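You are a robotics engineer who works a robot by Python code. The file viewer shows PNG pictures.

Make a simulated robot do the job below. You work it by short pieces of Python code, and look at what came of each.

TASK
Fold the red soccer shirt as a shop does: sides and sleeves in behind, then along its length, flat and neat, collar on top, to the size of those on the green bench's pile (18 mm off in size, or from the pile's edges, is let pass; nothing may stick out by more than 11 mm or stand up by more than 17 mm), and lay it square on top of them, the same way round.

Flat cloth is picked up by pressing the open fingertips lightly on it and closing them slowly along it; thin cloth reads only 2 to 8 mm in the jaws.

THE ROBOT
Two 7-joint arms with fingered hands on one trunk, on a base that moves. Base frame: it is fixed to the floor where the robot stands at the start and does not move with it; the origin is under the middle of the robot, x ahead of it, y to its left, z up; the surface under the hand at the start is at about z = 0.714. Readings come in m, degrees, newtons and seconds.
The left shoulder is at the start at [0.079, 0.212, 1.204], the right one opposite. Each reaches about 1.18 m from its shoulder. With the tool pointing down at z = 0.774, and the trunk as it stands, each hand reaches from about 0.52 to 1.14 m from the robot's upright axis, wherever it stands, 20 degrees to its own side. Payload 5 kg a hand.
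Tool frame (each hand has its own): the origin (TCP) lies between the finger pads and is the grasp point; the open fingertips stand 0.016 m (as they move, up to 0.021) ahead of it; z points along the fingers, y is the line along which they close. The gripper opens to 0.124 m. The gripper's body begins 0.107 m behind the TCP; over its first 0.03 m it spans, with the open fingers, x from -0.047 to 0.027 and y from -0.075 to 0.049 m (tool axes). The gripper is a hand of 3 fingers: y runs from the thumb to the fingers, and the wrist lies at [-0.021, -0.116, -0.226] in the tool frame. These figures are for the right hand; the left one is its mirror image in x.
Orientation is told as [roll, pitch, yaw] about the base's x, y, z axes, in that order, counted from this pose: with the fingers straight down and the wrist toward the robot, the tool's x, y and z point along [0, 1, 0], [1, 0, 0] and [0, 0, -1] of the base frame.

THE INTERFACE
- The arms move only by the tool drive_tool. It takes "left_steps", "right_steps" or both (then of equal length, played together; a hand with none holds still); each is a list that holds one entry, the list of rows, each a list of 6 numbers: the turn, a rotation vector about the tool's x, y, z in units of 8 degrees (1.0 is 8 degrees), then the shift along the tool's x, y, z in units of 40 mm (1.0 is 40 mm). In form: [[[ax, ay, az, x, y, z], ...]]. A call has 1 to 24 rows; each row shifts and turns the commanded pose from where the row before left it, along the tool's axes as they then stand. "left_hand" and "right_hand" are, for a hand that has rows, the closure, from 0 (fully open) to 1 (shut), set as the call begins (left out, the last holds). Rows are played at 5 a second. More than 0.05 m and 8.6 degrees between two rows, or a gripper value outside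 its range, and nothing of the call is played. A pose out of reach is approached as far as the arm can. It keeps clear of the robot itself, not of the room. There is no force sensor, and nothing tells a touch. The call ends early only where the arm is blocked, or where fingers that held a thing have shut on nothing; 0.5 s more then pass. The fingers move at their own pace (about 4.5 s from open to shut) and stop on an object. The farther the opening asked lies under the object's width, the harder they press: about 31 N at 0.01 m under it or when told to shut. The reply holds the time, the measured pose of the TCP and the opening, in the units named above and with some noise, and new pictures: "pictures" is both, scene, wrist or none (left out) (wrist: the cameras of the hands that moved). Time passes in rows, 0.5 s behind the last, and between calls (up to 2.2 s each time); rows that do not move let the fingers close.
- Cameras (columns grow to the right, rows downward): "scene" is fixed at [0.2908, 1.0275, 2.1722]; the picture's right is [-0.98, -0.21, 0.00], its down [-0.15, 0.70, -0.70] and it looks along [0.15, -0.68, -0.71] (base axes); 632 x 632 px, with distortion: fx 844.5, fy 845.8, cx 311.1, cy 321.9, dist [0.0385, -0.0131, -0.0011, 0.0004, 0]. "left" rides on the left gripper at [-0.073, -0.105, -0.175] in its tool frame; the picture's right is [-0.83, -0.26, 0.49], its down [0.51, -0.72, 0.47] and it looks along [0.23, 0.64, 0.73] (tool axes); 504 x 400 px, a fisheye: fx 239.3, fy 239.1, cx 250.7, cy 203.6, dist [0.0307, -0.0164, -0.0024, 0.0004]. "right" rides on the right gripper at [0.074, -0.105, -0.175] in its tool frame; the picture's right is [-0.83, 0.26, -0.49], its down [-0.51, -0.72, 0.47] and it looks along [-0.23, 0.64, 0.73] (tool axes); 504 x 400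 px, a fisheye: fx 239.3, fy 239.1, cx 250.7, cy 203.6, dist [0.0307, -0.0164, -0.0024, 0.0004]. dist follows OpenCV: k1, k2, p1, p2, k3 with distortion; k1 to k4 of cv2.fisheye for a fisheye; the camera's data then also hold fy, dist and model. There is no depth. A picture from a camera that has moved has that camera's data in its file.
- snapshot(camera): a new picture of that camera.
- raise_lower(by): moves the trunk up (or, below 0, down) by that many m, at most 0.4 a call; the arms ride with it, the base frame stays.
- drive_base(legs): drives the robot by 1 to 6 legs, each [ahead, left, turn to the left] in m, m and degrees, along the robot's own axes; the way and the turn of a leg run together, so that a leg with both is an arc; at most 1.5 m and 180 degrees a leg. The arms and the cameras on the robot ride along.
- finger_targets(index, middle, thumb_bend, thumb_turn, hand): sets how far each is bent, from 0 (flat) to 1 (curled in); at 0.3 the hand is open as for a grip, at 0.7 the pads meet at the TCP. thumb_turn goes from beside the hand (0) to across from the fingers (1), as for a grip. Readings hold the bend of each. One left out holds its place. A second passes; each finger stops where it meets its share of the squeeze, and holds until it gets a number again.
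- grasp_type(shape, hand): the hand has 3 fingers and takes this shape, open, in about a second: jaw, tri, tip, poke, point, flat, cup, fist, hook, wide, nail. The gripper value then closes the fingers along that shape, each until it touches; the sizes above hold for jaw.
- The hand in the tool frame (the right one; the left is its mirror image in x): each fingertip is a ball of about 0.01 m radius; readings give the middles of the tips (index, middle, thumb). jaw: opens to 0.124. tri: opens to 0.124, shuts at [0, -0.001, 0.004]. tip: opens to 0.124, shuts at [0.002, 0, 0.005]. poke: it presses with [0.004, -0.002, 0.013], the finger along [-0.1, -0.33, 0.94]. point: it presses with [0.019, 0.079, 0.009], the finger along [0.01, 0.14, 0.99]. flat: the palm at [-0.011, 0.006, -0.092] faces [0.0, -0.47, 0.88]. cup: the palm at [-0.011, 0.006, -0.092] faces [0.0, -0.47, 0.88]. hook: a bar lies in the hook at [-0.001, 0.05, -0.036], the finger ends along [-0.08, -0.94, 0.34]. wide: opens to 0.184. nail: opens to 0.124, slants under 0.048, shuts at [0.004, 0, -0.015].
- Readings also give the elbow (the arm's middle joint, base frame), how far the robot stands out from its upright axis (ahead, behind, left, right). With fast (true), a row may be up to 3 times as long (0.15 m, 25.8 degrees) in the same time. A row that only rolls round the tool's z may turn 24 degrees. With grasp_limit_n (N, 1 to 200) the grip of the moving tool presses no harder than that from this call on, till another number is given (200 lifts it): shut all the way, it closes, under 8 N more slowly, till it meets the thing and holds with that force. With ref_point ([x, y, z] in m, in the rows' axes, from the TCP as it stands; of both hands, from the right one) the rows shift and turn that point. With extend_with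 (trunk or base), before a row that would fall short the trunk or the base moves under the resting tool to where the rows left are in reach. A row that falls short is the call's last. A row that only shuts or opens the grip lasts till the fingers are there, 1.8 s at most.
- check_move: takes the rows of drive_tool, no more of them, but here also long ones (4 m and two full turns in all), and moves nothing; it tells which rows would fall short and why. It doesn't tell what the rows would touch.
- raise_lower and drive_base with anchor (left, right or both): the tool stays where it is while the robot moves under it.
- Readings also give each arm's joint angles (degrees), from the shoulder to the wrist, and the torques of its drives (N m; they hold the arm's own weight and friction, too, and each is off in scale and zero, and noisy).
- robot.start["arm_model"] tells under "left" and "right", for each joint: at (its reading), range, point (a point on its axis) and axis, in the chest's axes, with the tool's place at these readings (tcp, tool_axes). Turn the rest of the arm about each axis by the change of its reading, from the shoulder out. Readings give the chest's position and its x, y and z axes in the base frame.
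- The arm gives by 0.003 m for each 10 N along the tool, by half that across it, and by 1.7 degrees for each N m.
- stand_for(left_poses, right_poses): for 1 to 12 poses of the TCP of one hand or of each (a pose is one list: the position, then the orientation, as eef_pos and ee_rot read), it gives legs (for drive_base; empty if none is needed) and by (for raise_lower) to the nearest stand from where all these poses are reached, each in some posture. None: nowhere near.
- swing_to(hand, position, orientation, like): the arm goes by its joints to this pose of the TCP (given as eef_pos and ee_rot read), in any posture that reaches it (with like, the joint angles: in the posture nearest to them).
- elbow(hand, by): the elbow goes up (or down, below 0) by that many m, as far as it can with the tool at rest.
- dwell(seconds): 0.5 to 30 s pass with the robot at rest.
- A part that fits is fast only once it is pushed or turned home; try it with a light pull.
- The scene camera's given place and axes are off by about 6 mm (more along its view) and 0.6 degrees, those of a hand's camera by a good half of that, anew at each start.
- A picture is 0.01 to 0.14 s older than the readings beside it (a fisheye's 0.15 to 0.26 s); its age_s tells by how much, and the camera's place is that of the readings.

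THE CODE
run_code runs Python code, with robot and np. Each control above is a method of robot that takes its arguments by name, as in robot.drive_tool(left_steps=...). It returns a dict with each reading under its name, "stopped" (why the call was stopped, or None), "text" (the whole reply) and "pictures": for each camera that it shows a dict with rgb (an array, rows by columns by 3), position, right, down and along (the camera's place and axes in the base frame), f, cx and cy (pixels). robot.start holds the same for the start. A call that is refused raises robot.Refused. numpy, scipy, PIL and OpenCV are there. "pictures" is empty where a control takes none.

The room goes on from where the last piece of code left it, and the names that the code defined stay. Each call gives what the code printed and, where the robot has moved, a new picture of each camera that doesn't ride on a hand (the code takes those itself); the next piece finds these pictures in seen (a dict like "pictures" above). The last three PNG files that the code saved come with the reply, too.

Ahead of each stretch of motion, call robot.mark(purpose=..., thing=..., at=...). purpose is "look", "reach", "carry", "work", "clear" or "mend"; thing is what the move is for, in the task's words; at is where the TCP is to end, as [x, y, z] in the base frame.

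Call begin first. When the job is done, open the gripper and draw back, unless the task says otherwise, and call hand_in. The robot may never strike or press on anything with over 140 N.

Request:
begin()

```text
The code runs in /workdir/runs/start0.
clock: 0.0
left_eef_pos: [0.7053, 0.3029, 1.0339]
left_ee_rot: [0.0, 0.3, -0.1]
left_width: 0.1238
left_shape: jaw
left_bend: [0.3, 0.3, 0.3, 0.97]
left_fingertips: [[-0.009, 0.071, 0.0038], [0.0162, 0.071, 0.0056], [0.0001, -0.0714, 0.002]]
left_joint angles: [68.5, 33.3, -7.6, 119.4, 36.4, -112.1, 23.2]
left_joint torques: [23.91, 15.57, 9.98, 5.88, -0.34, 1.43, 0.39]
left_elbow: [0.3583, 0.4711, 0.912]
right_eef_pos: [0.7305, -0.3678, 1.055]
right_ee_rot: [0.0, 0.6, 0.0]
right_width: 0.1238
right_shape: jaw
right_bend: [0.3, 0.3, 0.3, 0.97]
right_fingertips: [[0.0079, 0.0711, 0.0038], [-0.0156, 0.071, 0.005], [-0.0006, -0.0726, 0.0022]]
right_joint angles: [70.9, 35.9, -3.7, 112.4, 38.9, -110.4, 16.8]
right_joint torques: [32.37, 15.66, 9.9, 6.92, -0.42, 1.34, 0.18]
right_elbow: [0.3619, -0.4901, 0.934]
trunk travel left (down, up): [-0.399, 0.165]
robot x, y, heading: [-0.0027, -0.0021, -0.2]
stands out: [0.83, 0.27, 0.56, 0.58]
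chest position: [0.0614, -0.0, 1.2138]
chest axes: [[0.8679, 0.0, -0.4967], [0.0, 1.0, 0.0], [0.4967, 0.0, 0.8679]]
at 0 s; pictures: scene
```

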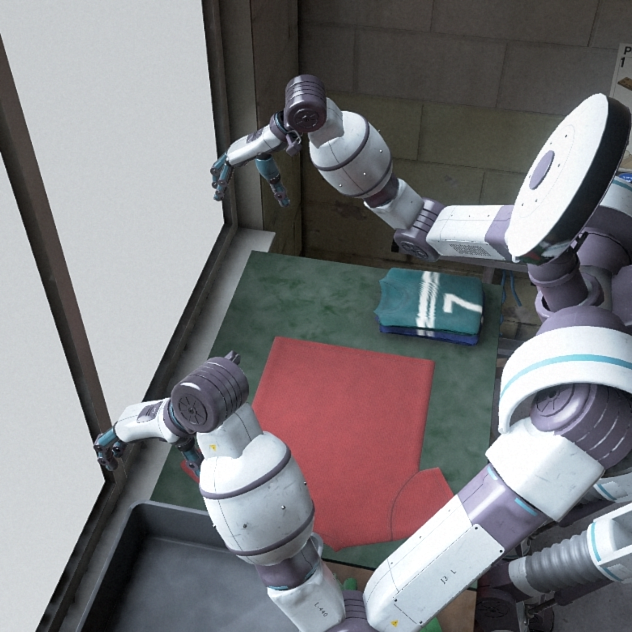

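```python
import cv2, os
from PIL import Image
print(robot.start.keys())
for k,v in robot.start.items():
    if k not in('pictures','text'): print(k, v)
pics={}
for c in ['scene','left','right']:
    r=robot.snapshot(camera=c)
    p=r['pictures'][c]; pics[c]=p
    print(c,{k:v for k,v in p.items() if k!='rgb'})
    im=Image.fromarray(p['rgb']); im=im.resize((im.width*2,im.height*2),Image.LANCZOS); im.save(f'{c}0.png')
```

```text
dict_keys(['stopped', 'text', 'clock', 'left_eef_pos', 'left_ee_rot', 'left_width', 'left_shape', 'left_bend', 'left_fingertips', 'left_joint angles', 'left_joint torques', 'left_elbow', 'right_eef_pos', 'right_ee_rot', 'right_width', 'right_shape', 'right_bend', 'right_fingertips', 'right_joint angles', 'right_joint torques', 'right_elbow', 'trunk travel left (down, up)', 'robot x, y, heading', 'stands out', 'chest position', 'chest axes', 'pictures', 'arm_model'])
stopped None
clock 0.0
left_eef_pos [0.7053, 0.3029, 1.0339]
left_ee_rot [0.0, 0.3, -0.1]
left_width 0.1238
left_shape jaw
left_bend [0.3, 0.3, 0.3, 0.97]
left_fingertips [[-0.009, 0.071, 0.0038], [0.0162, 0.071, 0.0056], [0.0001, -0.0714, 0.002]]
left_joint angles [68.5, 33.3, -7.6, 119.4, 36.4, -112.1, 23.2]
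left_joint torques [23.91, 15.57, 9.98, 5.88, -0.34, 1.43, 0.39]
left_elbow [0.3583, 0.4711, 0.912]
right_eef_pos [0.7305, -0.3678, 1.055]
right_ee_rot [0.0, 0.6, 0.0]
right_width 0.1238
right_shape jaw
right_bend [0.3, 0.3, 0.3, 0.97]
right_fingertips [[0.0079, 0.0711, 0.0038], [-0.0156, 0.071, 0.005], [-0.0006, -0.0726, 0.0022]]
right_joint angles [70.9, 35.9, -3.7, 112.4, 38.9, -110.4, 16.8]
right_joint torques [32.37, 15.66, 9.9, 6.92, -0.42, 1.34, 0.18]
right_elbow [0.3619, -0.4901, 0.934]
trunk travel left (down, up) [-0.399, 0.165]
robot x, y, heading [-0.0027, -0.0021, -0.2]
stands out [0.83, 0.27, 0.56, 0.58]
chest position [0.0614, -0.0, 1.2138]
chest axes [[0.8679, 0.0, -0.4967], [0.0, 1.0, 0.0], [0.4967, 0.0, 0.8679]]
arm_model {'left': {'at': [68.52, 33.34, -7.58, 119.37, 36.41, -112.12, 23.23], 'range': [[-66.0, 170.0], [-23.0, 147.0], [-147.0, 147.0], [2.0, 144.0], [-164.0, 164.0], [-115.0, 115.0], [-172.0, 172.0]], 'point': [[0.02, 0.1279, 0.0], [0.02, 0.2117, 0.0], [0.1316, 0.2906, -0.0439], [0.4074, 0.4707, -0.1142], [0.4384, 0.4343, 0.0236], [0.4365, 0.3245, 0.303], [0.487, 0.3244, 0.2811]], 'axis': [[0.0, -1.0, 0.0], [0.3662, 0.0, 0.9306], [-0.7774, -0.5496, 0.3059], [0.4586, -0.8282, -0.3222], [0.0062, 0.3656, -0.9307], [-0.1583, -0.9187, -0.3619], [-0.917, 0.0009, 0.3988]], 'slides': [False, False, False, False, False, False, False], 'tcp': [0.6483, 0.3029, 0.1638], 'tool_axes': [[0.0011, 1.0, 0.0002], [0.8704, -0.001, 0.4924], [0.4924, -0.0004, -0.8704]]}, 'right': {'at': [70.91, 35.89, -3.66, 112.38, 38.92, -110.43, 16.83], 'range': [[-66.0, 170.0], [-23.0, 147.0], [-147.0, 147.0], [2.0, 144.0], [-164.0, 164.0], [-115.0, 115.0], [-172.0, 172.0]], 'point': [[0.02, -0.128, 0.0], [0.02, -0.2117, 0.0], [0.1299, -0.2959, -0.038], [0.3992, -0.4903, -0.0934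], [0.4357, -0.4708, 0.0465], [0.4486, -0.3895, 0.3352], [0.4989, -0.3894, 0.313]], 'axis': [[0.0, -1.0, 0.0], [-0.3271, 0.0, -0.945], [0.7656, -0.5862, -0.265], [-0.532, -0.8085, 0.2516], [0.0431, 0.2709, 0.9616], [0.1173, -0.9572, 0.2645], [0.9147, 0.0004, -0.4042]], 'slides': [False, False, False, False, False, False, False], 'tcp': [0.6596, -0.368, 0.1947], 'tool_axes': [[-0.0003, 1.0, 0.0004], [0.8733, 0.0, 0.4873], [0.4873, 0.0005, -0.8733]]}}
scene {'position': array([0.2908, 1.0275, 2.1722]), 'right': array([-0.9773, -0.2121,  0.    ]), 'down': array([-0.1516,  0.6987, -0.6992]), 'along': array([ 0.1483, -0.6833, -0.7149]), 'f': 844.5, 'cx': 311.1, 'cy': 321.9, 'fy': 845.8, 'dist': array([ 0.0385, -0.0131, -0.0011,  0.0004,  0.    ]), 'model': 'radial', 'age_s': 0.024}
left {'position': array([0.602 , 0.23  , 1.2082]), 'right': array([-0.2658, -0.8288, -0.4924]), 'down': array([-0.7221,  0.5096, -0.4679]), 'along': array([ 0.6387,  0.2312, -0.7339]), 'f': 239.3, 'cx': 250.7, 'cy': 203.6, 'fy': 239.1, 'dist': array([ 0.0307, -0.0164, -0.0024,  0.0004]), 'model': 'fisheye', 'age_s': 0.215}
right {'position': array([ 0.6271, -0.295 ,  1.2299]), 'right': array([ 0.2653, -0.8315,  0.4881]), 'down': array([-0.727 , -0.505 , -0.4652]), 'along': array([ 0.6333, -0.2314, -0.7384]), 'f': 239.3, 'cx': 250.7, 'cy': 203.6, 'fy': 239.1, 'dist': array([ 0.0307, -0.0164, -0.0024,  0.0004]), 'model': 'fisheye', 'age_s': 0.187}
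at 0 s; pictures: scene0.png, left0.png, right0.png
```

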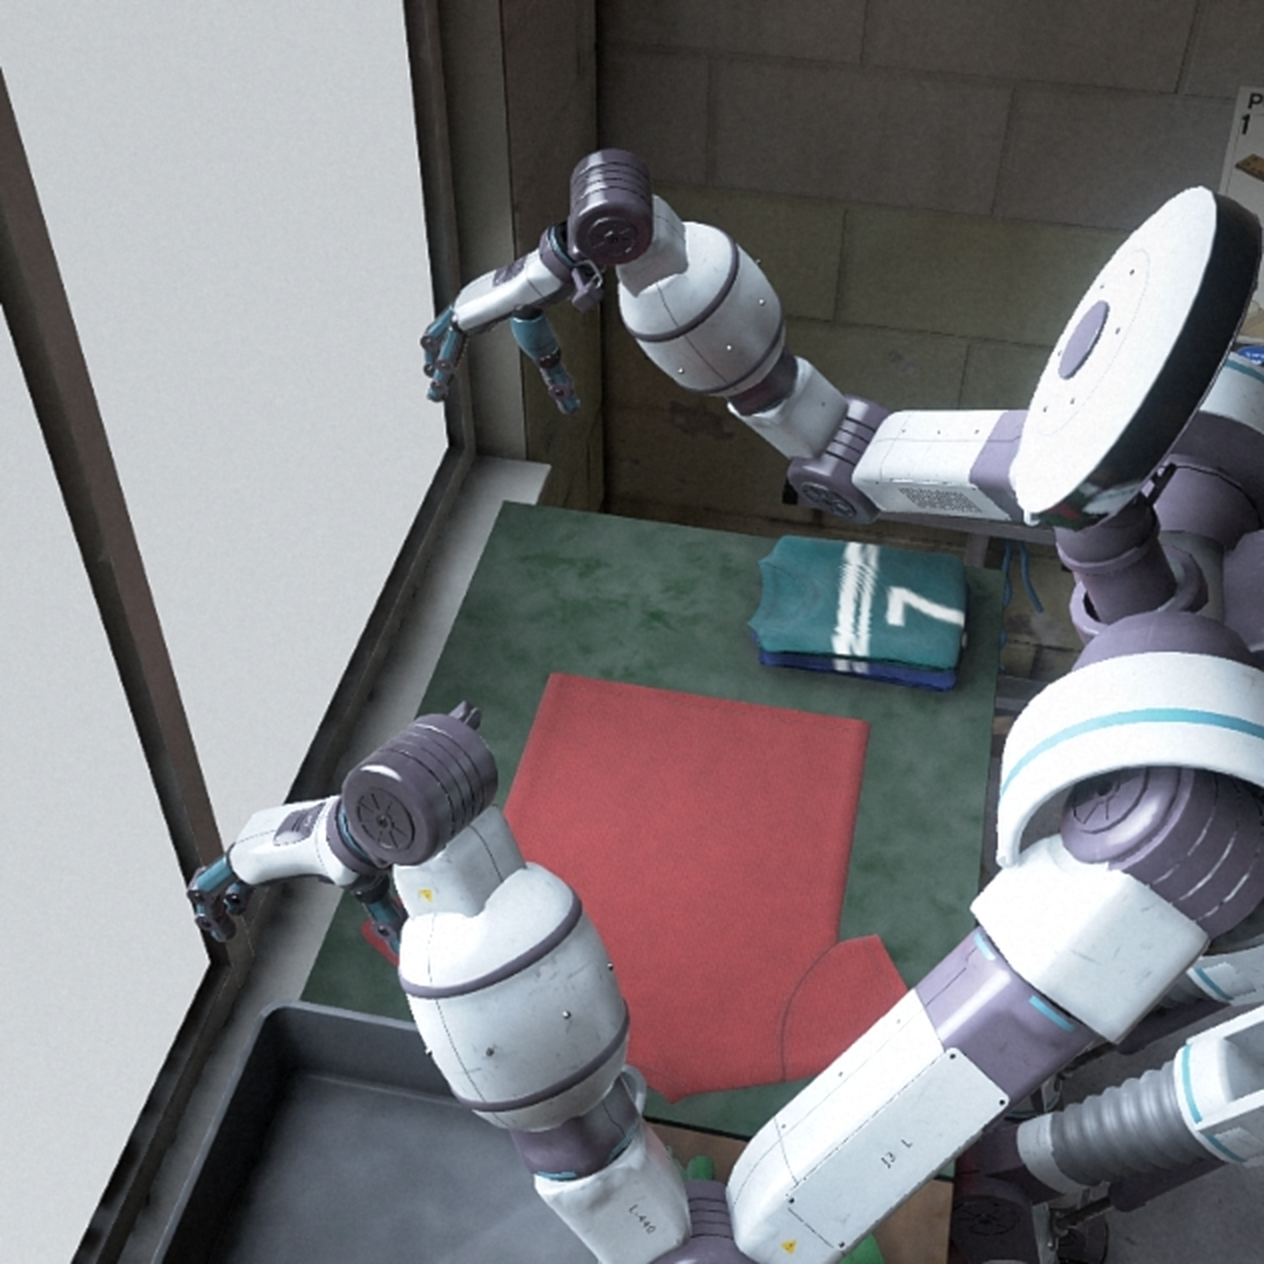

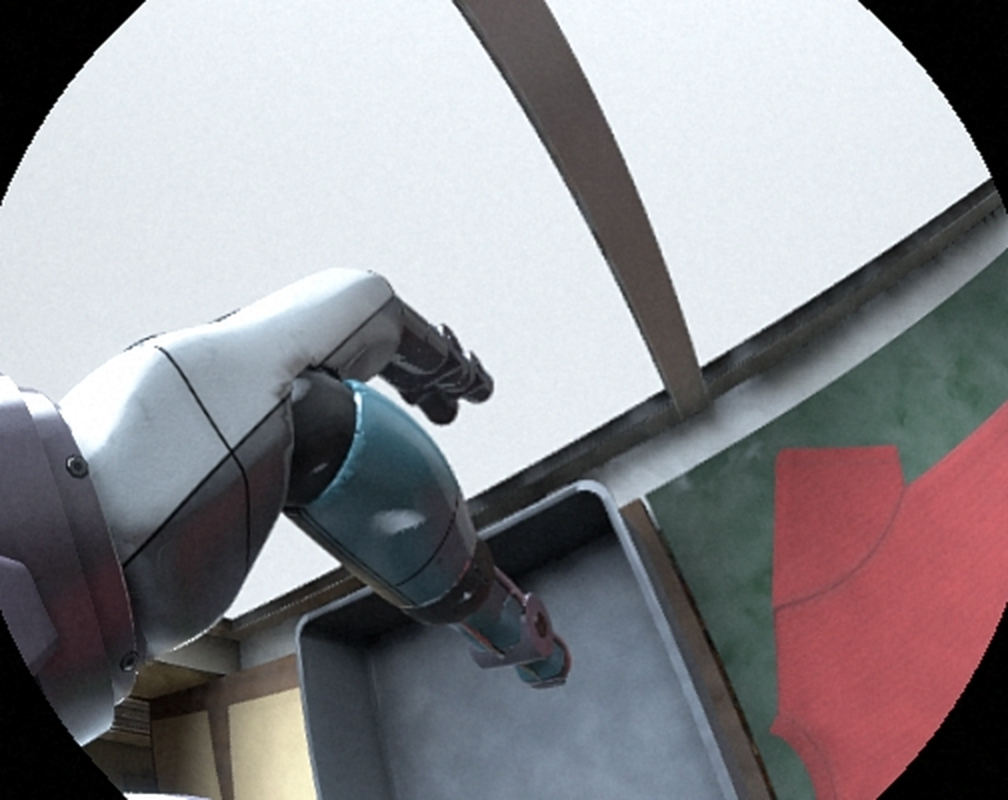

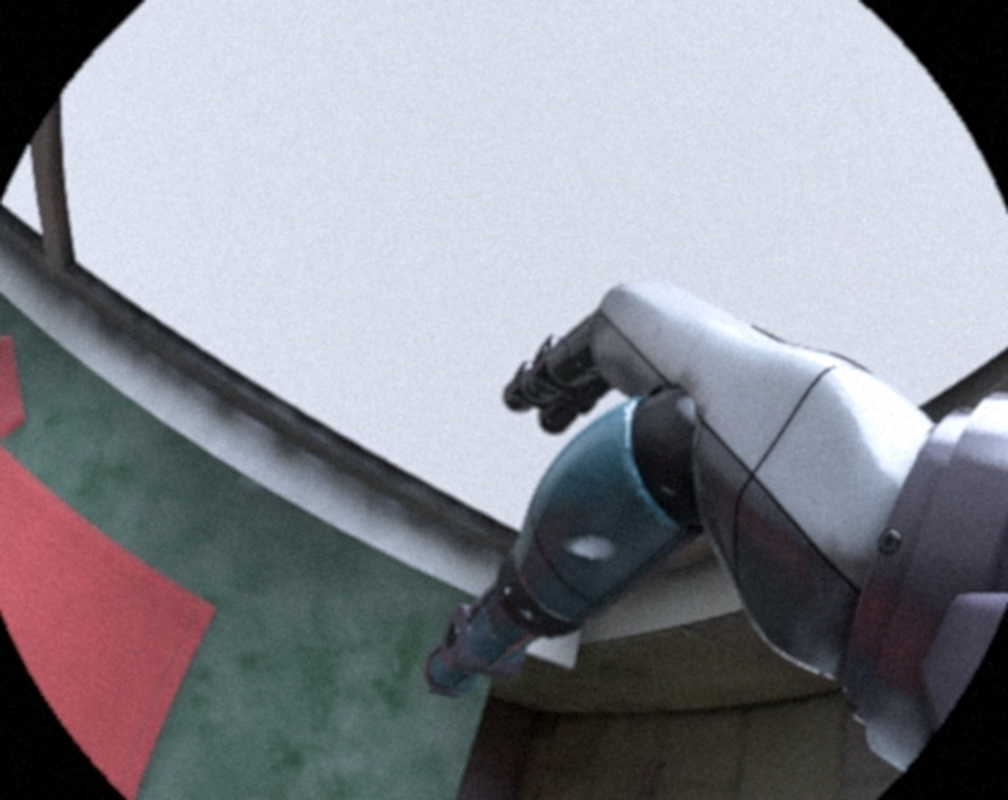

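```python
from PIL import ImageDraw
def proj(p,P):
    P=np.asarray(P,float); sh=P.shape[:-1]; P=P.reshape(-1,3)-p['position']
    x=P@p['right']; y=P@p['down']; z=P@p['along']
    d=p['dist']
    if p['model']=='fisheye':
        r=np.hypot(x,y); th=np.arctan2(r,z)
        td=th*(1+d[0]*th**2+d[1]*th**4+d[2]*th**6+d[3]*th**8)
        s=td/np.maximum(r,1e-9); u=x*s; v=y*s
        u[th>1.35]=1e3
    else:
        a=x/z; b=y/z; r2=a*a+b*b; k=1+d[0]*r2+d[1]*r2**2+d[4]*r2**3
        u=a*k+2*d[2]*a*b+d[3]*(r2+2*a*a); v=b*k+d[2]*(r2+2*b*b)+2*d[3]*a*b
    return np.stack([u*p['f']+p['cx'],v*p['fy']+p['cy']],-1).reshape(sh+(2,))
def ray(p,uv):
    K=np.array([[p['f'],0,p['cx']],[0,p['fy'],p['cy']],[0,0,1.]])
    uv=np.asarray(uv,float).reshape(-1,1,2)
    if p['model']=='fisheye': n=cv2.fisheye.undistortPoints(uv,K,np.asarray(p['dist'],float)).reshape(-1,2)
    else: n=cv2.undistortPoints(uv,K,np.asarray(p['dist'],float)).reshape(-1,2)
    d=n[:,:1]*p['right']+n[:,1:]*p['down']+p['along']
    return d/np.linalg.norm(d,axis=1,keepdims=True)
def bp(p,uv,z=0.714):
    d=ray(p,uv); t=(z-p['position'][2])/d[:,2]
    return p['position']+d*t[:,None]
def ortho(p,z=0.714,xr=(0.2,1.15),yr=(-0.75,0.55),res=0.001,grid=0.05,name=None,pts=None):
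    # picture: up = +x, left = +y
    xs=np.arange(xr[1],xr[0],-res); ys=np.arange(yr[1],yr[0],-res)
    Y,X=np.meshgrid(ys,xs); uv=proj(p,np.stack([X,Y,np.full_like(X,z)],-1)).astype(np.float32)
    im=cv2.remap(p['rgb'],uv[...,0],uv[...,1],cv2.INTER_CUBIC)
    I=Image.fromarray(im); D=ImageDraw.Draw(I,'RGBA')
    if grid:
        for x in np.arange(np.ceil(xr[0]/grid)*grid,xr[1],grid):
            r=(xr[1]-x)/res; D.line([(0,r),(I.width,r)],fill=(255,255,0,60)); D.text((2,r),f'{x:.2f}',fill=(255,255,0,255))
        for y in np.arange(np.ceil(yr[0]/grid)*grid,yr[1],grid):
            c=(yr[1]-y)/res; D.line([(c,0),(c,I.height)],fill=(255,255,0,60)); D.text((c+2,2),f'{y:.2f}',fill=(255,255,0,255))
    if pts is not None:
        for q in pts:
            r=(xr[1]-q[0])/res; c=(yr[1]-q[1])/res; D.ellipse([c-3,r-3,c+3,r+3],outline=(0,255,255,255))
    if name: I.save(name)
    return im
ortho(pics['scene'],name='o_s.png'); ortho(pics['left'],name='o_l.png'); ortho(pics['right'],name='o_r.png');
```

```text
at 0 s; pictures: o_s.png, o_l.png, o_r.png
```

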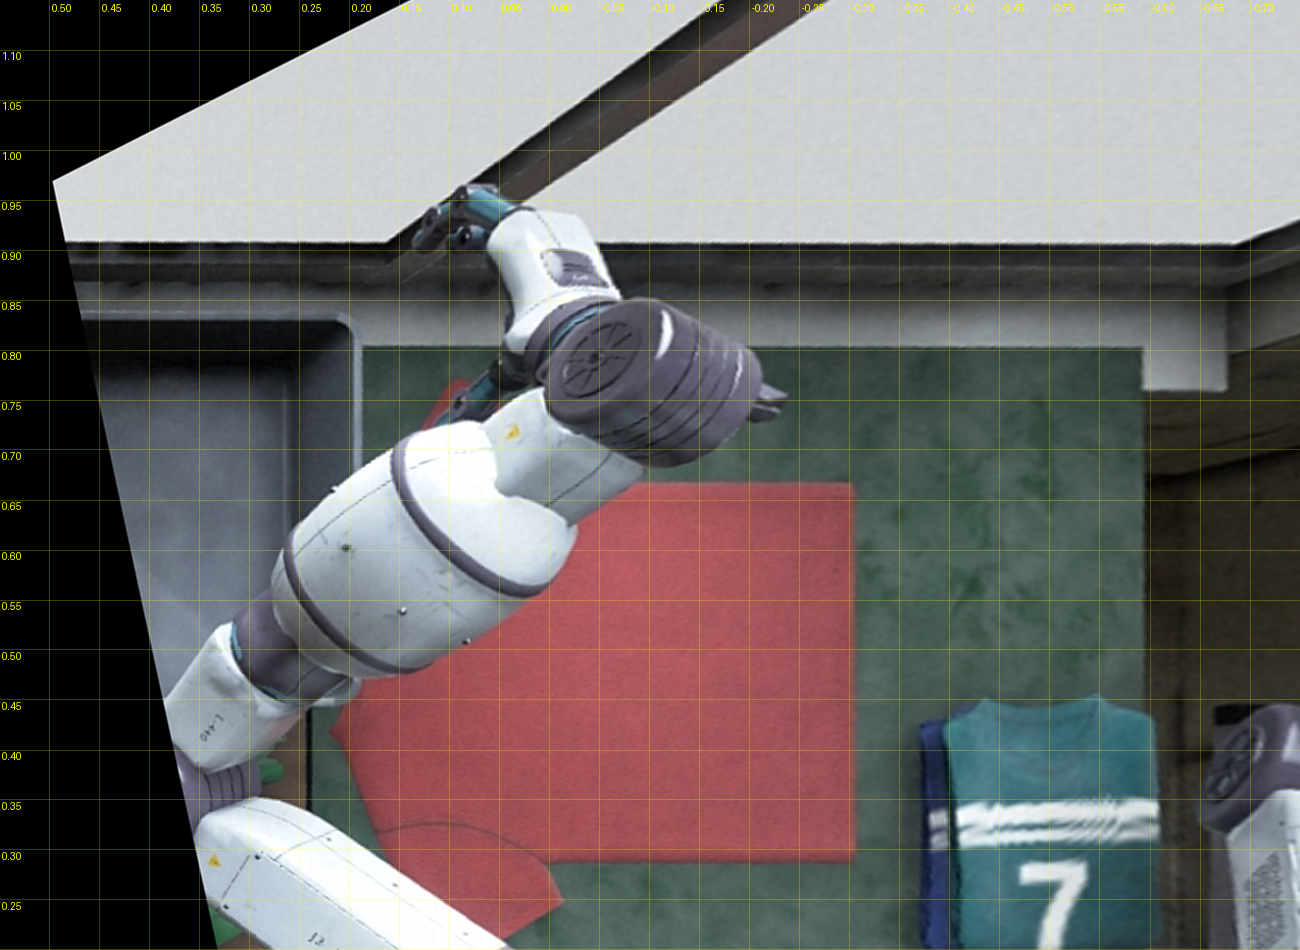

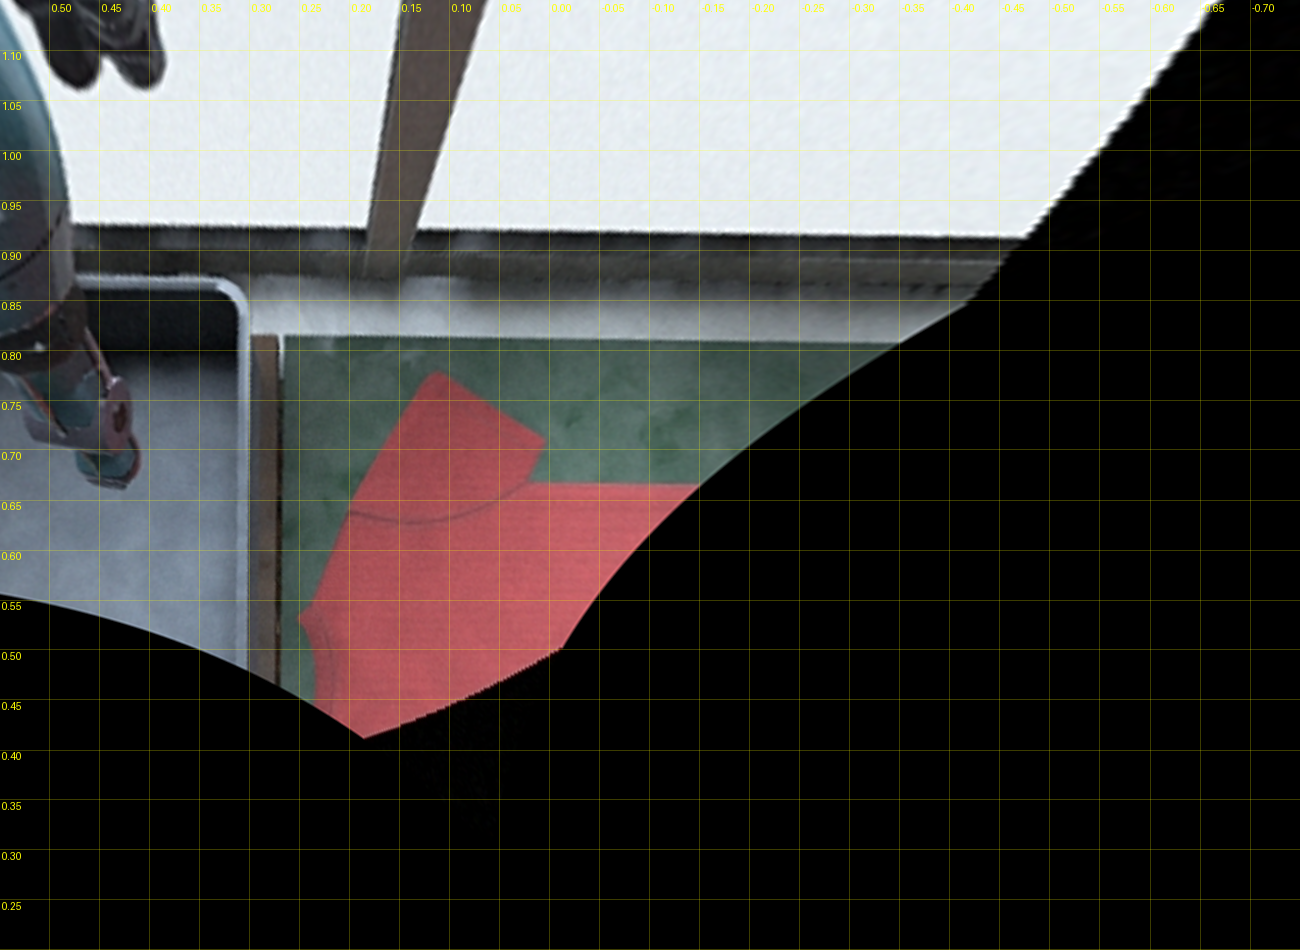

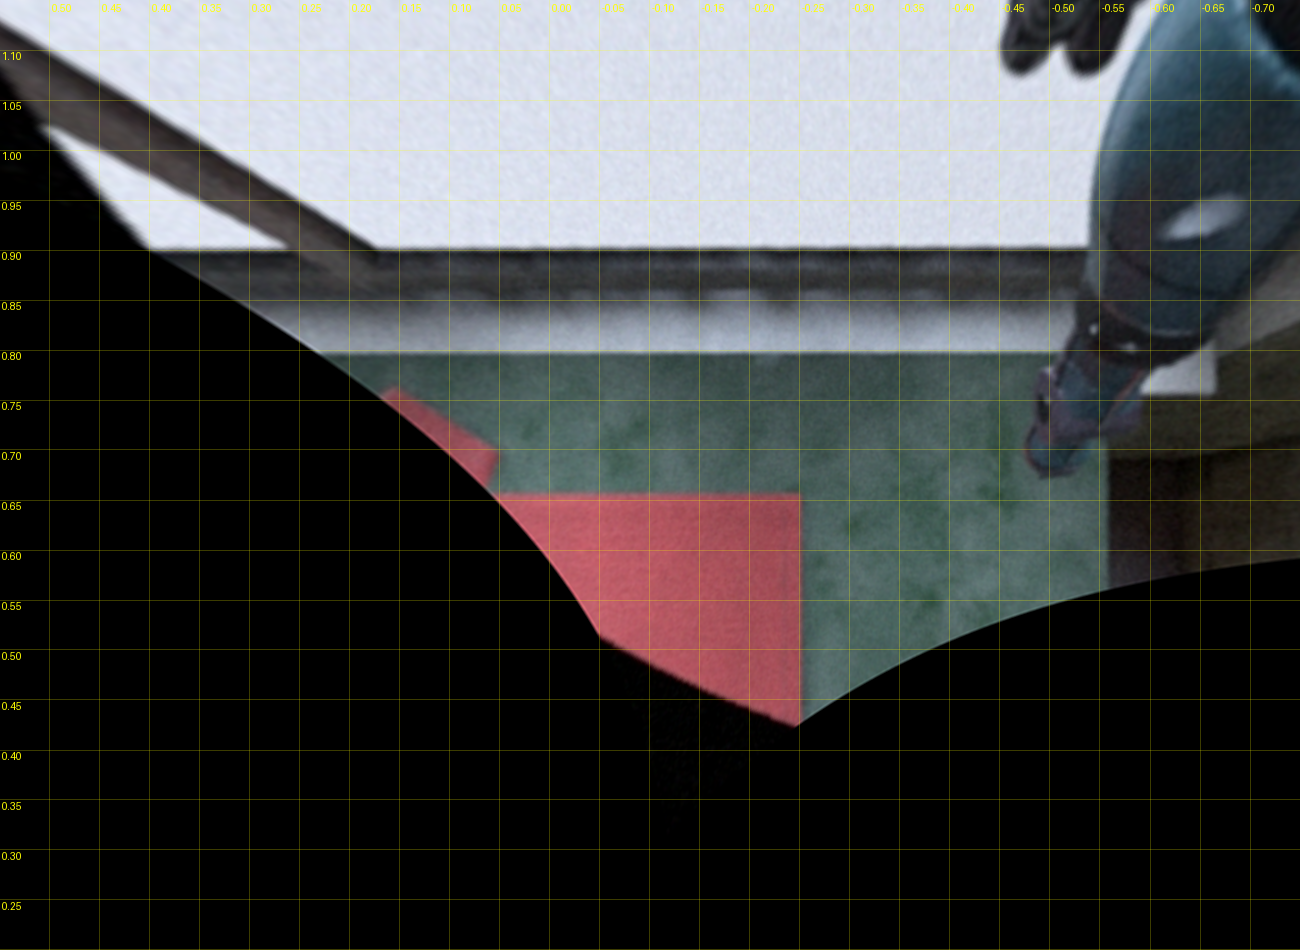

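```python
def avg(c,n=6):
    ps=[robot.snapshot(camera=c)['pictures'][c] for _ in range(n)]
    p=dict(ps[0]); p['rgb']=np.mean([q['rgb'].astype(float) for q in ps],0).round().astype(np.uint8)
    for k in('position','right','down','along'): p[k]=np.mean([q[k] for q in ps],0)
    return p
for c in pics: pics[c]=avg(c)
P0=dict(pics)
def redness(im):
    im=im.astype(float); return (im[...,0]-im[...,1])/(im.sum(-1)/3+20)
def contours(p,th=0.25,up=4):
    r=cv2.resize(redness(p['rgb']),None,fx=up,fy=up,interpolation=cv2.INTER_CUBIC)
    cs,_=cv2.findContours((r>th).astype(np.uint8),cv2.RETR_EXTERNAL,cv2.CHAIN_APPROX_NONE)
    return [(c[:,0,:]+0.5)/up-0.5 for c in sorted(cs,key=cv2.contourArea,reverse=True) if cv2.contourArea(c)>300]
def corners(p,z,eps=0.004,th=0.25):
    out=[]
    for c in contours(p,th):
        Q=bp(p,c,z)[:,:2].astype(np.float32)
        out.append(cv2.approxPolyDP(Q[:,None,:],eps,True)[:,0,:])
    return out
np.set_printoptions(precision=4,suppress=True,linewidth=160)
for c in pics:
    print(c)
    for q in corners(pics[c],0.754): print(q.round(3).tolist())
ortho(pics['scene'],z=0.754,xr=(0.0,0.95),name='o_s.png');
Image.fromarray(pics['scene']['rgb'][250:370,355:515]).resize((1280,960),Image.BICUBIC).save('pile.png')
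Image.fromarray(pics['scene']['rgb'][432:632,332:632]).resize((1200,800),Image.BICUBIC).save('base.png')
```

```text
030001163482666], [1.1360000371932983, 2.4600000381469727], [1.1239999532699585, 2.4549999237060547], [1.13100004196167, 2.5360000133514404], [1.1230000257492065, 2.568000078201294], [1.128999948501587, 2.6059999465942383], [1.121999979019165, 2.6029999256134033], [1.121000051498413, 2.615000009536743], [1.1119999885559082, 2.5999999046325684], [1.1100000143051147, 2.7279999256134033], [1.1030000448226929, 2.7119998931884766], [1.0839999914169312, 2.555000066757202], [1.0870000123977661, 2.497999906539917], [1.0729999542236328, 2.450000047683716], [1.0779999494552612, 2.3980000019073486], [1.0570000410079956, 2.3420000076293945], [1.062000036239624, 2.2950000762939453], [1.0379999876022339, 2.180999994277954], [1.0490000247955322, 2.191999912261963], [1.0509999990463257, 2.1760001182556152], [1.0329999923706055, 2.059999942779541], [1.0410000085830688, 2.061000108718872], [1.0390000343322754, 1.9880000352859497], [1.024999976158142, 1.937000036239624], [1.027999997138977, 1.930999994277954], [1.034999966621399, 1.9529999494552612], [1.0360000133514404, 1.9259999990463257], [1.0169999599456787, 1.8769999742507935], [1.031000018119812, 1.8799999952316284], [1.0329999923706055, 1.8559999465942383], [1.0180000066757202, 1.8109999895095825], [1.0199999809265137, 1.805999994277954], [1.034000039100647, 1.809000015258789], [1.034000039100647, 1.7920000553131104], [1.0529999732971191, 1.8309999704360962], [1.0670000314712524, 1.840000033378601], [1.0700000524520874, 1.8650000095367432], [1.0770000219345093, 1.8730000257492065], [1.069000005722046, 1.7940000295639038], [1.0520000457763672, 1.715000033378601], [1.0609999895095825, 1.6759999990463257], [1.0549999475479126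, 1.6180000305175781], [1.069000005722046, 1.6399999856948853], [1.0750000476837158, 1.6360000371932983]]
right
[[0.652999997138977, 0.03099999949336052], [0.5849999785423279, -0.027000000700354576], [0.5139999985694885, -0.0729999989271164], [0.4359999895095825, -0.24400000274181366], [0.4440000057220459, -0.2549999952316284], [0.652999997138977, -0.2529999911785126]]
[[1.0240000486373901, -1.496000051498413], [1.0199999809265137, -1.5089999437332153], [1.0299999713897705, -1.562999963760376], [1.0099999904632568, -1.5080000162124634], [1.0049999952316284, -1.5080000162124634], [1.0049999952316284, -1.555999994277954], [0.9980000257492065, -1.5820000171661377], [1.0199999809265137, -1.628999948501587], [1.0230000019073486, -1.621000051498413], [1.0299999713897705, -1.6269999742507935], [1.0299999713897705, -1.6430000066757202], [1.0230000019073486, -1.6380000114440918], [1.0260000228881836, -1.6510000228881836], [1.0449999570846558, -1.684999942779541], [1.0479999780654907, -1.7079999446868896], [1.0399999618530273, -1.7070000171661377], [1.0390000343322754, -1.725000023841858], [1.0110000371932983, -1.628000020980835], [1.0010000467300415, -1.6109999418258667], [0.9940000176429749, -1.6100000143051147], [0.9919999837875366, -1.6180000305175781], [1.003000020980835, -1.6269999742507935], [1.0, -1.6440000534057617], [0.9890000224113464, -1.6390000581741333], [0.9919999837875366, -1.6649999618530273], [0.9850000143051147, -1.690999984741211], [0.972000002861023, -1.694000005722046], [0.9760000109672546, -1.7319999933242798], [0.9589999914169312, -1.7120000123977661], [0.968999981880188, -1.7549999952316284], [0.9589999914169312, -1.784000039100647], [0.9670000076293945, -1.8270000219345093], [0.9589999914169312, -1.8259999752044678], [0.9470000267028809, -1.7940000295639038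], [0.9580000042915344, -1.8420000076293945], [0.9480000138282776, -1.8799999952316284], [0.9670000076293945, -1.9170000553131104], [0.9679999947547913, -1.9589999914169312], [0.9760000109672546, -1.9600000381469727], [0.9950000047683716, -1.9930000305175781], [0.9959999918937683, -1.9559999704360962], [1.003999948501587, -1.9570000171661377], [1.0140000581741333, -1.9830000400543213], [1.0190000534057617, -1.9839999675750732], [1.0269999504089355, -1.9479999542236328], [1.0410000085830688, -1.9809999465942383], [1.0549999475479126, -1.9839999675750732], [1.0670000314712524, -2.01200008392334], [1.0640000104904175, -2.058000087738037], [1.0379999876022339, -2.0390000343322754], [1.0240000486373901, -2.003999948501587], [1.0219999551773071, -2.0230000019073486], [1.0130000114440918, -2.002000093460083], [1.0080000162124634, -2.002000093460083], [1.0069999694824219, -2.0409998893737793], [1.0019999742507935, -2.046999931335449], [0.9919999837875366, -2.0390000343322754], [1.0010000467300415, -2.075000047683716], [1.0019999742507935, -2.061000108718872], [1.0160000324249268, -2.069999933242798], [1.0180000066757202, -2.055999994277954], [1.0269999504089355, -2.058000087738037], [1.027999997138977, -2.0510001182556152], [1.0460000038146973, -2.0889999866485596], [1.0509999990463257, -2.0759999752044678], [1.0640000104904175, -2.078000068664551], [1.065000057220459, -2.0510001182556152], [1.0729999542236328, -2.0460000038146973], [1.0729999542236328, -2.0260000228881836], [1.0789999961853027, -2.0269999504089355], [1.0950000286102295, -2.0789999961853027], [1.0880000591278076, -2.0910000801086426], [1.0809999704360962, -2.0889999866485596], [1.0809999704360962, -2.1029999256134033], [1.1059999465942383, -2.138000011444092], [1.1089999675750732, -2.109999895095825], [1.1200000047683716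, -2.1489999294281006], [1.1150000095367432, -2.1630001068115234], [1.11899995803833, -2.187000036239624], [1.125, -2.187999963760376], [1.125, -2.135999917984009], [1.1139999628067017, -2.0899999141693115], [1.1160000562667847, -2.062999963760376], [1.1519999504089355, -2.1659998893737793], [1.1579999923706055, -2.1679999828338623], [1.159000039100647, -2.1530001163482666], [1.1430000066757202, -2.1050000190734863], [1.1419999599456787, -2.063999891281128], [1.1349999904632568, -2.055000066757202], [1.125, -2.00600004196167], [1.1319999694824219, -2.0139999389648438], [1.1299999952316284, -1.9889999628067017], [1.1360000371932983, -1.9780000448226929], [1.1330000162124634, -1.940999984741211], [1.11899995803833, -1.9079999923706055], [1.11899995803833, -1.8910000324249268], [1.1469999551773071, -1.944000005722046], [1.152999997138977, -1.940000057220459], [1.1390000581741333, -1.9129999876022339], [1.128999948501587, -1.843999981880188], [1.121999979019165, -1.8420000076293945], [1.1039999723434448, -1.8009999990463257], [1.0989999771118164, -1.7549999952316284], [1.1050000190734863, -1.7419999837875366], [1.0809999704360962, -1.6729999780654907], [1.0839999914169312, -1.6649999618530273], [1.1130000352859497, -1.7020000219345093], [1.1100000143051147, -1.725000023841858], [1.11899995803833, -1.7410000562667847], [1.11899995803833, -1.722000002861023], [1.1299999952316284, -1.7339999675750732], [1.1299999952316284, -1.7289999723434448], [1.1419999599456787, -1.7319999933242798], [1.1449999809265137, -1.7230000495910645], [1.1540000438690186, -1.7350000143051147], [1.159999966621399, -1.7319999933242798], [1.1399999856948853, -1.6679999828338623], [1.1640000343322754, -1.7050000429153442], [1.1670000553131104, -1.6929999589920044], [1.156999945640564, -1.6679999828338623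], [1.159999966621399, -1.6649999618530273], [1.1490000486373901, -1.6200000047683716], [1.1410000324249268, -1.621999979019165], [1.1399999856948853, -1.6679999828338623], [1.13100004196167, -1.652999997138977], [1.1349999904632568, -1.6460000276565552], [1.128000020980835, -1.6150000095367432], [1.1139999628067017, -1.5839999914169312], [1.0800000429153442, -1.5399999618530273], [1.0700000524520874, -1.5420000553131104], [1.062000036239624, -1.5290000438690186], [1.0529999732971191, -1.527999997138977], [1.0520000457763672, -1.534999966621399], [1.0420000553131104, -1.5119999647140503], [1.0379999876022339, -1.5299999713897705], [1.034000039100647, -1.5290000438690186]]
[[0.7419999837875366, 0.13300000131130219], [0.6600000262260437, 0.03799999877810478], [0.6890000104904175, 0.02500000037252903], [0.6970000267028809, 0.03099999949336052], [0.7490000128746033, 0.11599999666213989]]
at 0 s; pictures: o_s.png, pile.png, base.png
```

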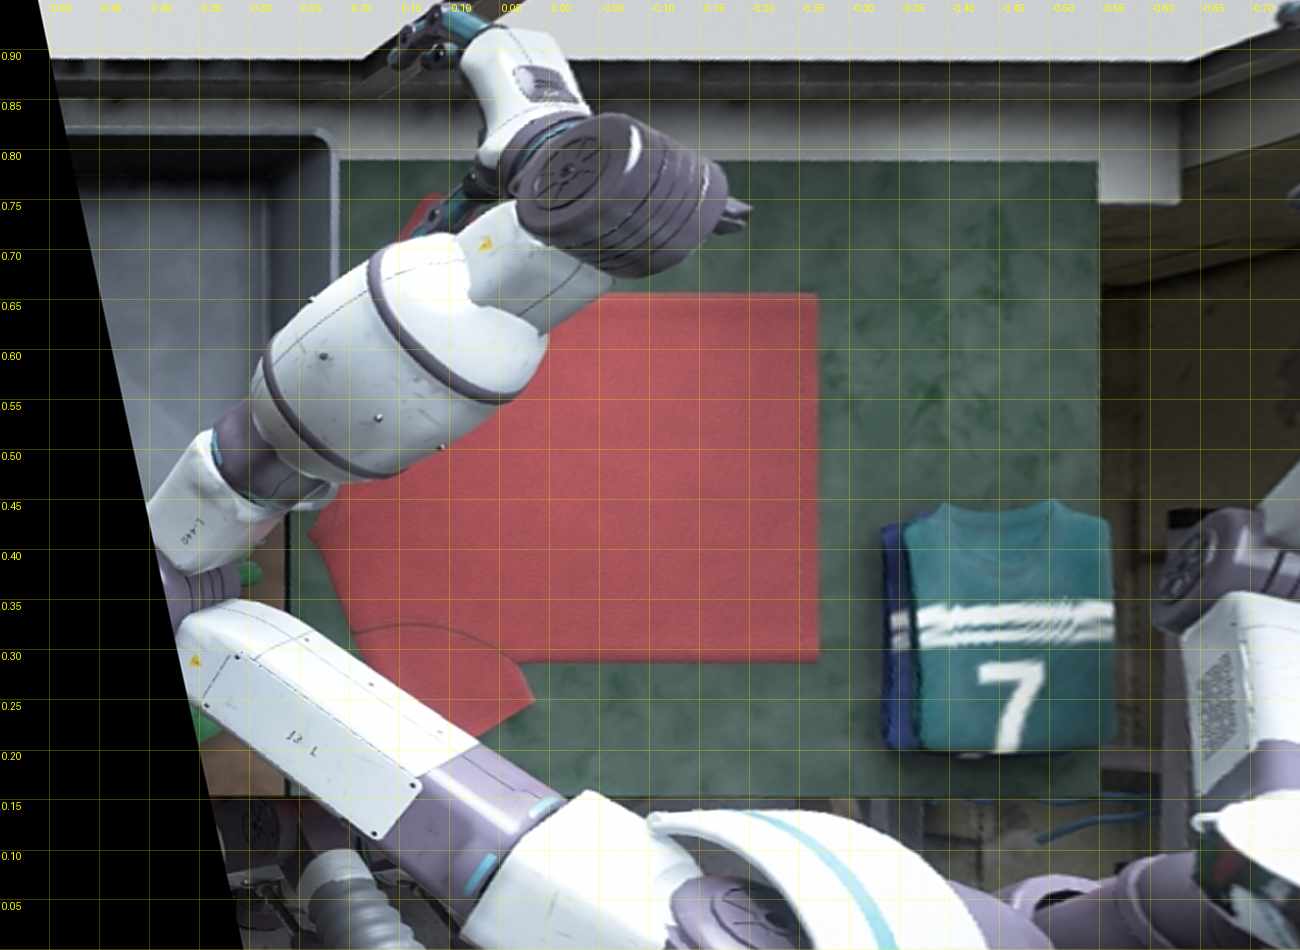

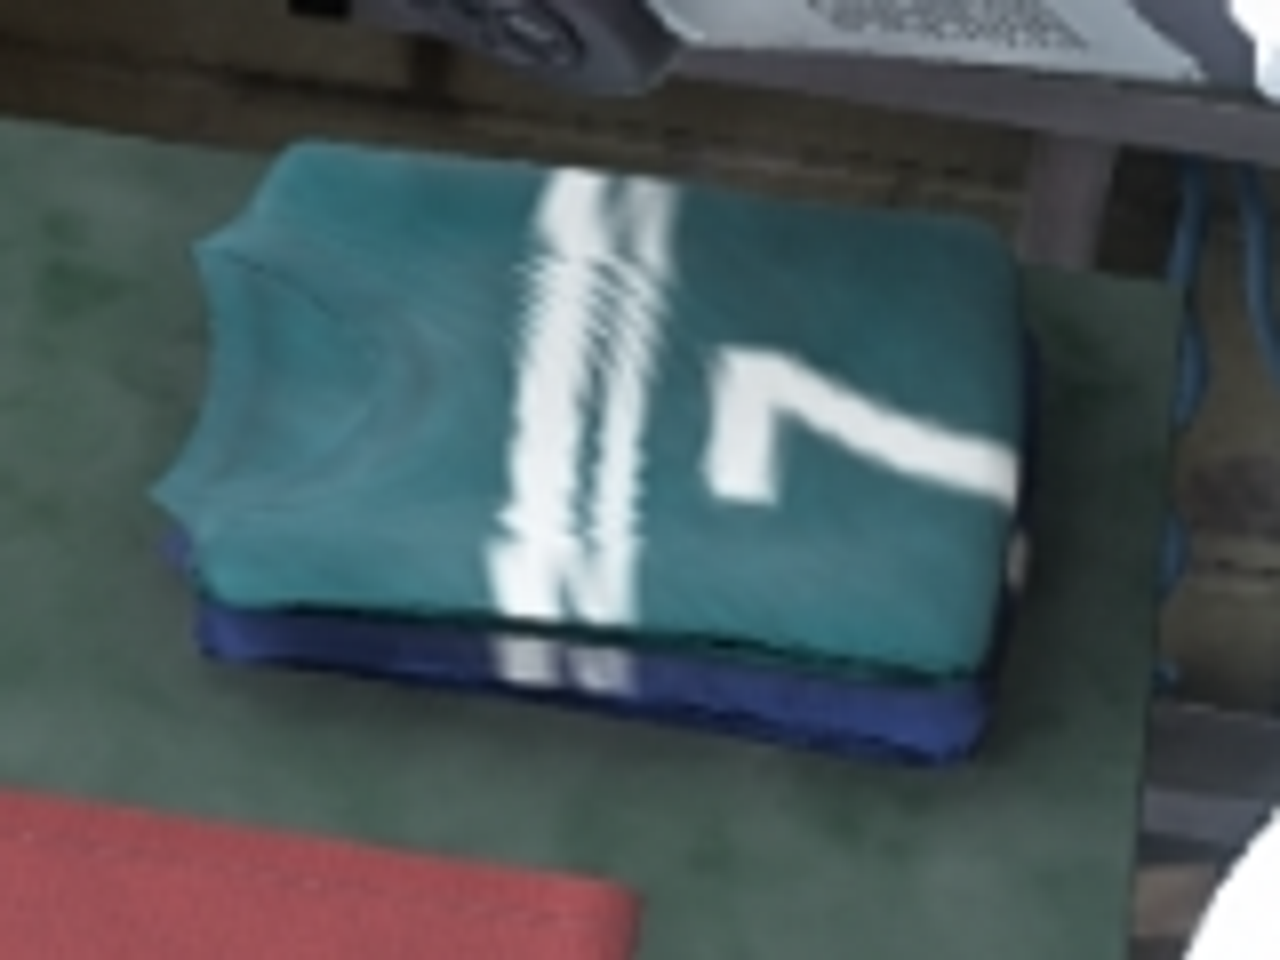

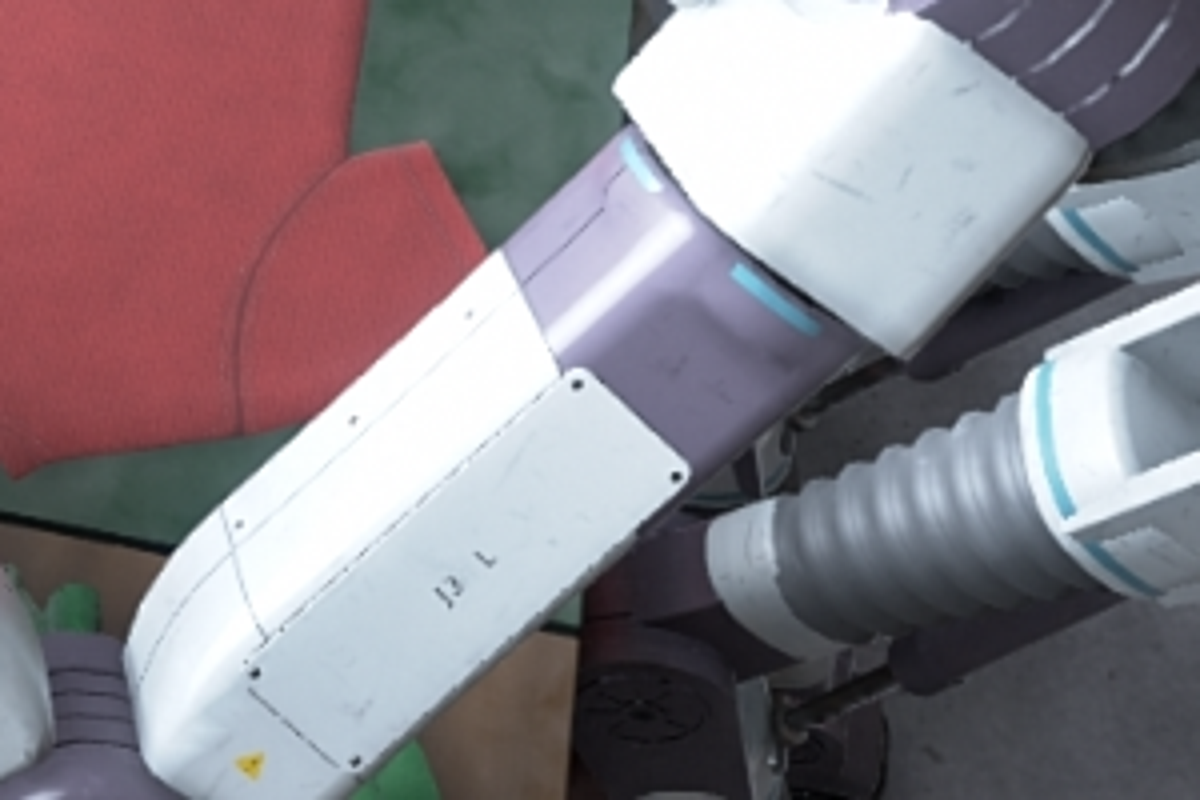

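```python
from scipy.optimize import least_squares
from scipy.spatial.transform import Rotation as Rot
from scipy.ndimage import map_coordinates
def edgepts(p,A,B,z=0.754,n=12,half=0.014,fn=redness):
    # sub-pixel edge points along segment A-B (world xy); returns pixels
    A=np.array(A,float);B=np.array(B,float); t=(B-A)/np.linalg.norm(B-A); nn=np.array([-t[1],t[0]])
    f=fn(p['rgb']); out=[]
    s=np.linspace(-half,half,113)
    for a in np.linspace(0,1,n):
        Q=A+(B-A)*a+s[:,None]*nn; uv=proj(p,np.c_[Q,np.full(len(s),z)])
        v=map_coordinates(f,[uv[:,1],uv[:,0]],order=1)
        lo,hi=v[:12].mean(),v[-12:].mean(); w=np.clip((v-lo)/(hi-lo),0,1)
        e=half-w.mean()*2*half
        out.append(proj(p,np.r_[A+(B-A)*a+e*nn,z]))
    return np.array(out)
def rch(im):
    im=im.astype(float); return im[...,0]-im[...,1]
for c in ['left','right']:
    ortho(P0[c],z=0.754,xr=(0.35,0.85),yr=(-0.6,0.35),res=0.0007,name=f'o_{c}.png')
for c in P0:
    q=[q for q in corners(P0[c],0.754) if np.abs(q).max()<0.8]
    for a in q: print(c,[(round(float(x),3),round(float(y),3)) for x,y in a])
```

```text
scene [(0.654, -0.265), (0.656, -0.054), (0.621, -0.0), (0.602, 0.003), (0.566, 0.022), (0.525, 0.071), (0.477, 0.154), (0.465, 0.21), (0.416, 0.242), (0.394, 0.228), (0.288, 0.185), (0.214, 0.076), (0.248, 0.018), (0.282, 0.032), (0.288, 0.028), (0.289, -0.264), (0.304, -0.269)]
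scene [(0.755, 0.109), (0.753, 0.126), (0.71, 0.152), (0.712, 0.144)]
scene [(0.142, 0.235), (0.15, 0.242), (0.152, 0.274), (0.15, 0.266), (0.149, 0.272), (0.139, 0.261)]
left [(0.659, -0.118), (0.663, 0.037), (0.703, 0.026), (0.761, 0.115), (0.762, 0.128), (0.663, 0.192), (0.559, 0.235), (0.537, 0.251), (0.502, 0.236), (0.457, 0.236), (0.425, 0.186), (0.46, 0.096), (0.503, 0.012), (0.592, -0.051)]
right [(0.653, 0.031), (0.585, -0.027), (0.514, -0.073), (0.436, -0.244), (0.444, -0.255), (0.653, -0.253)]
right [(0.742, 0.133), (0.66, 0.038), (0.689, 0.025), (0.697, 0.031), (0.749, 0.116)]
at 0 s; pictures: o_left.png, o_right.png
```

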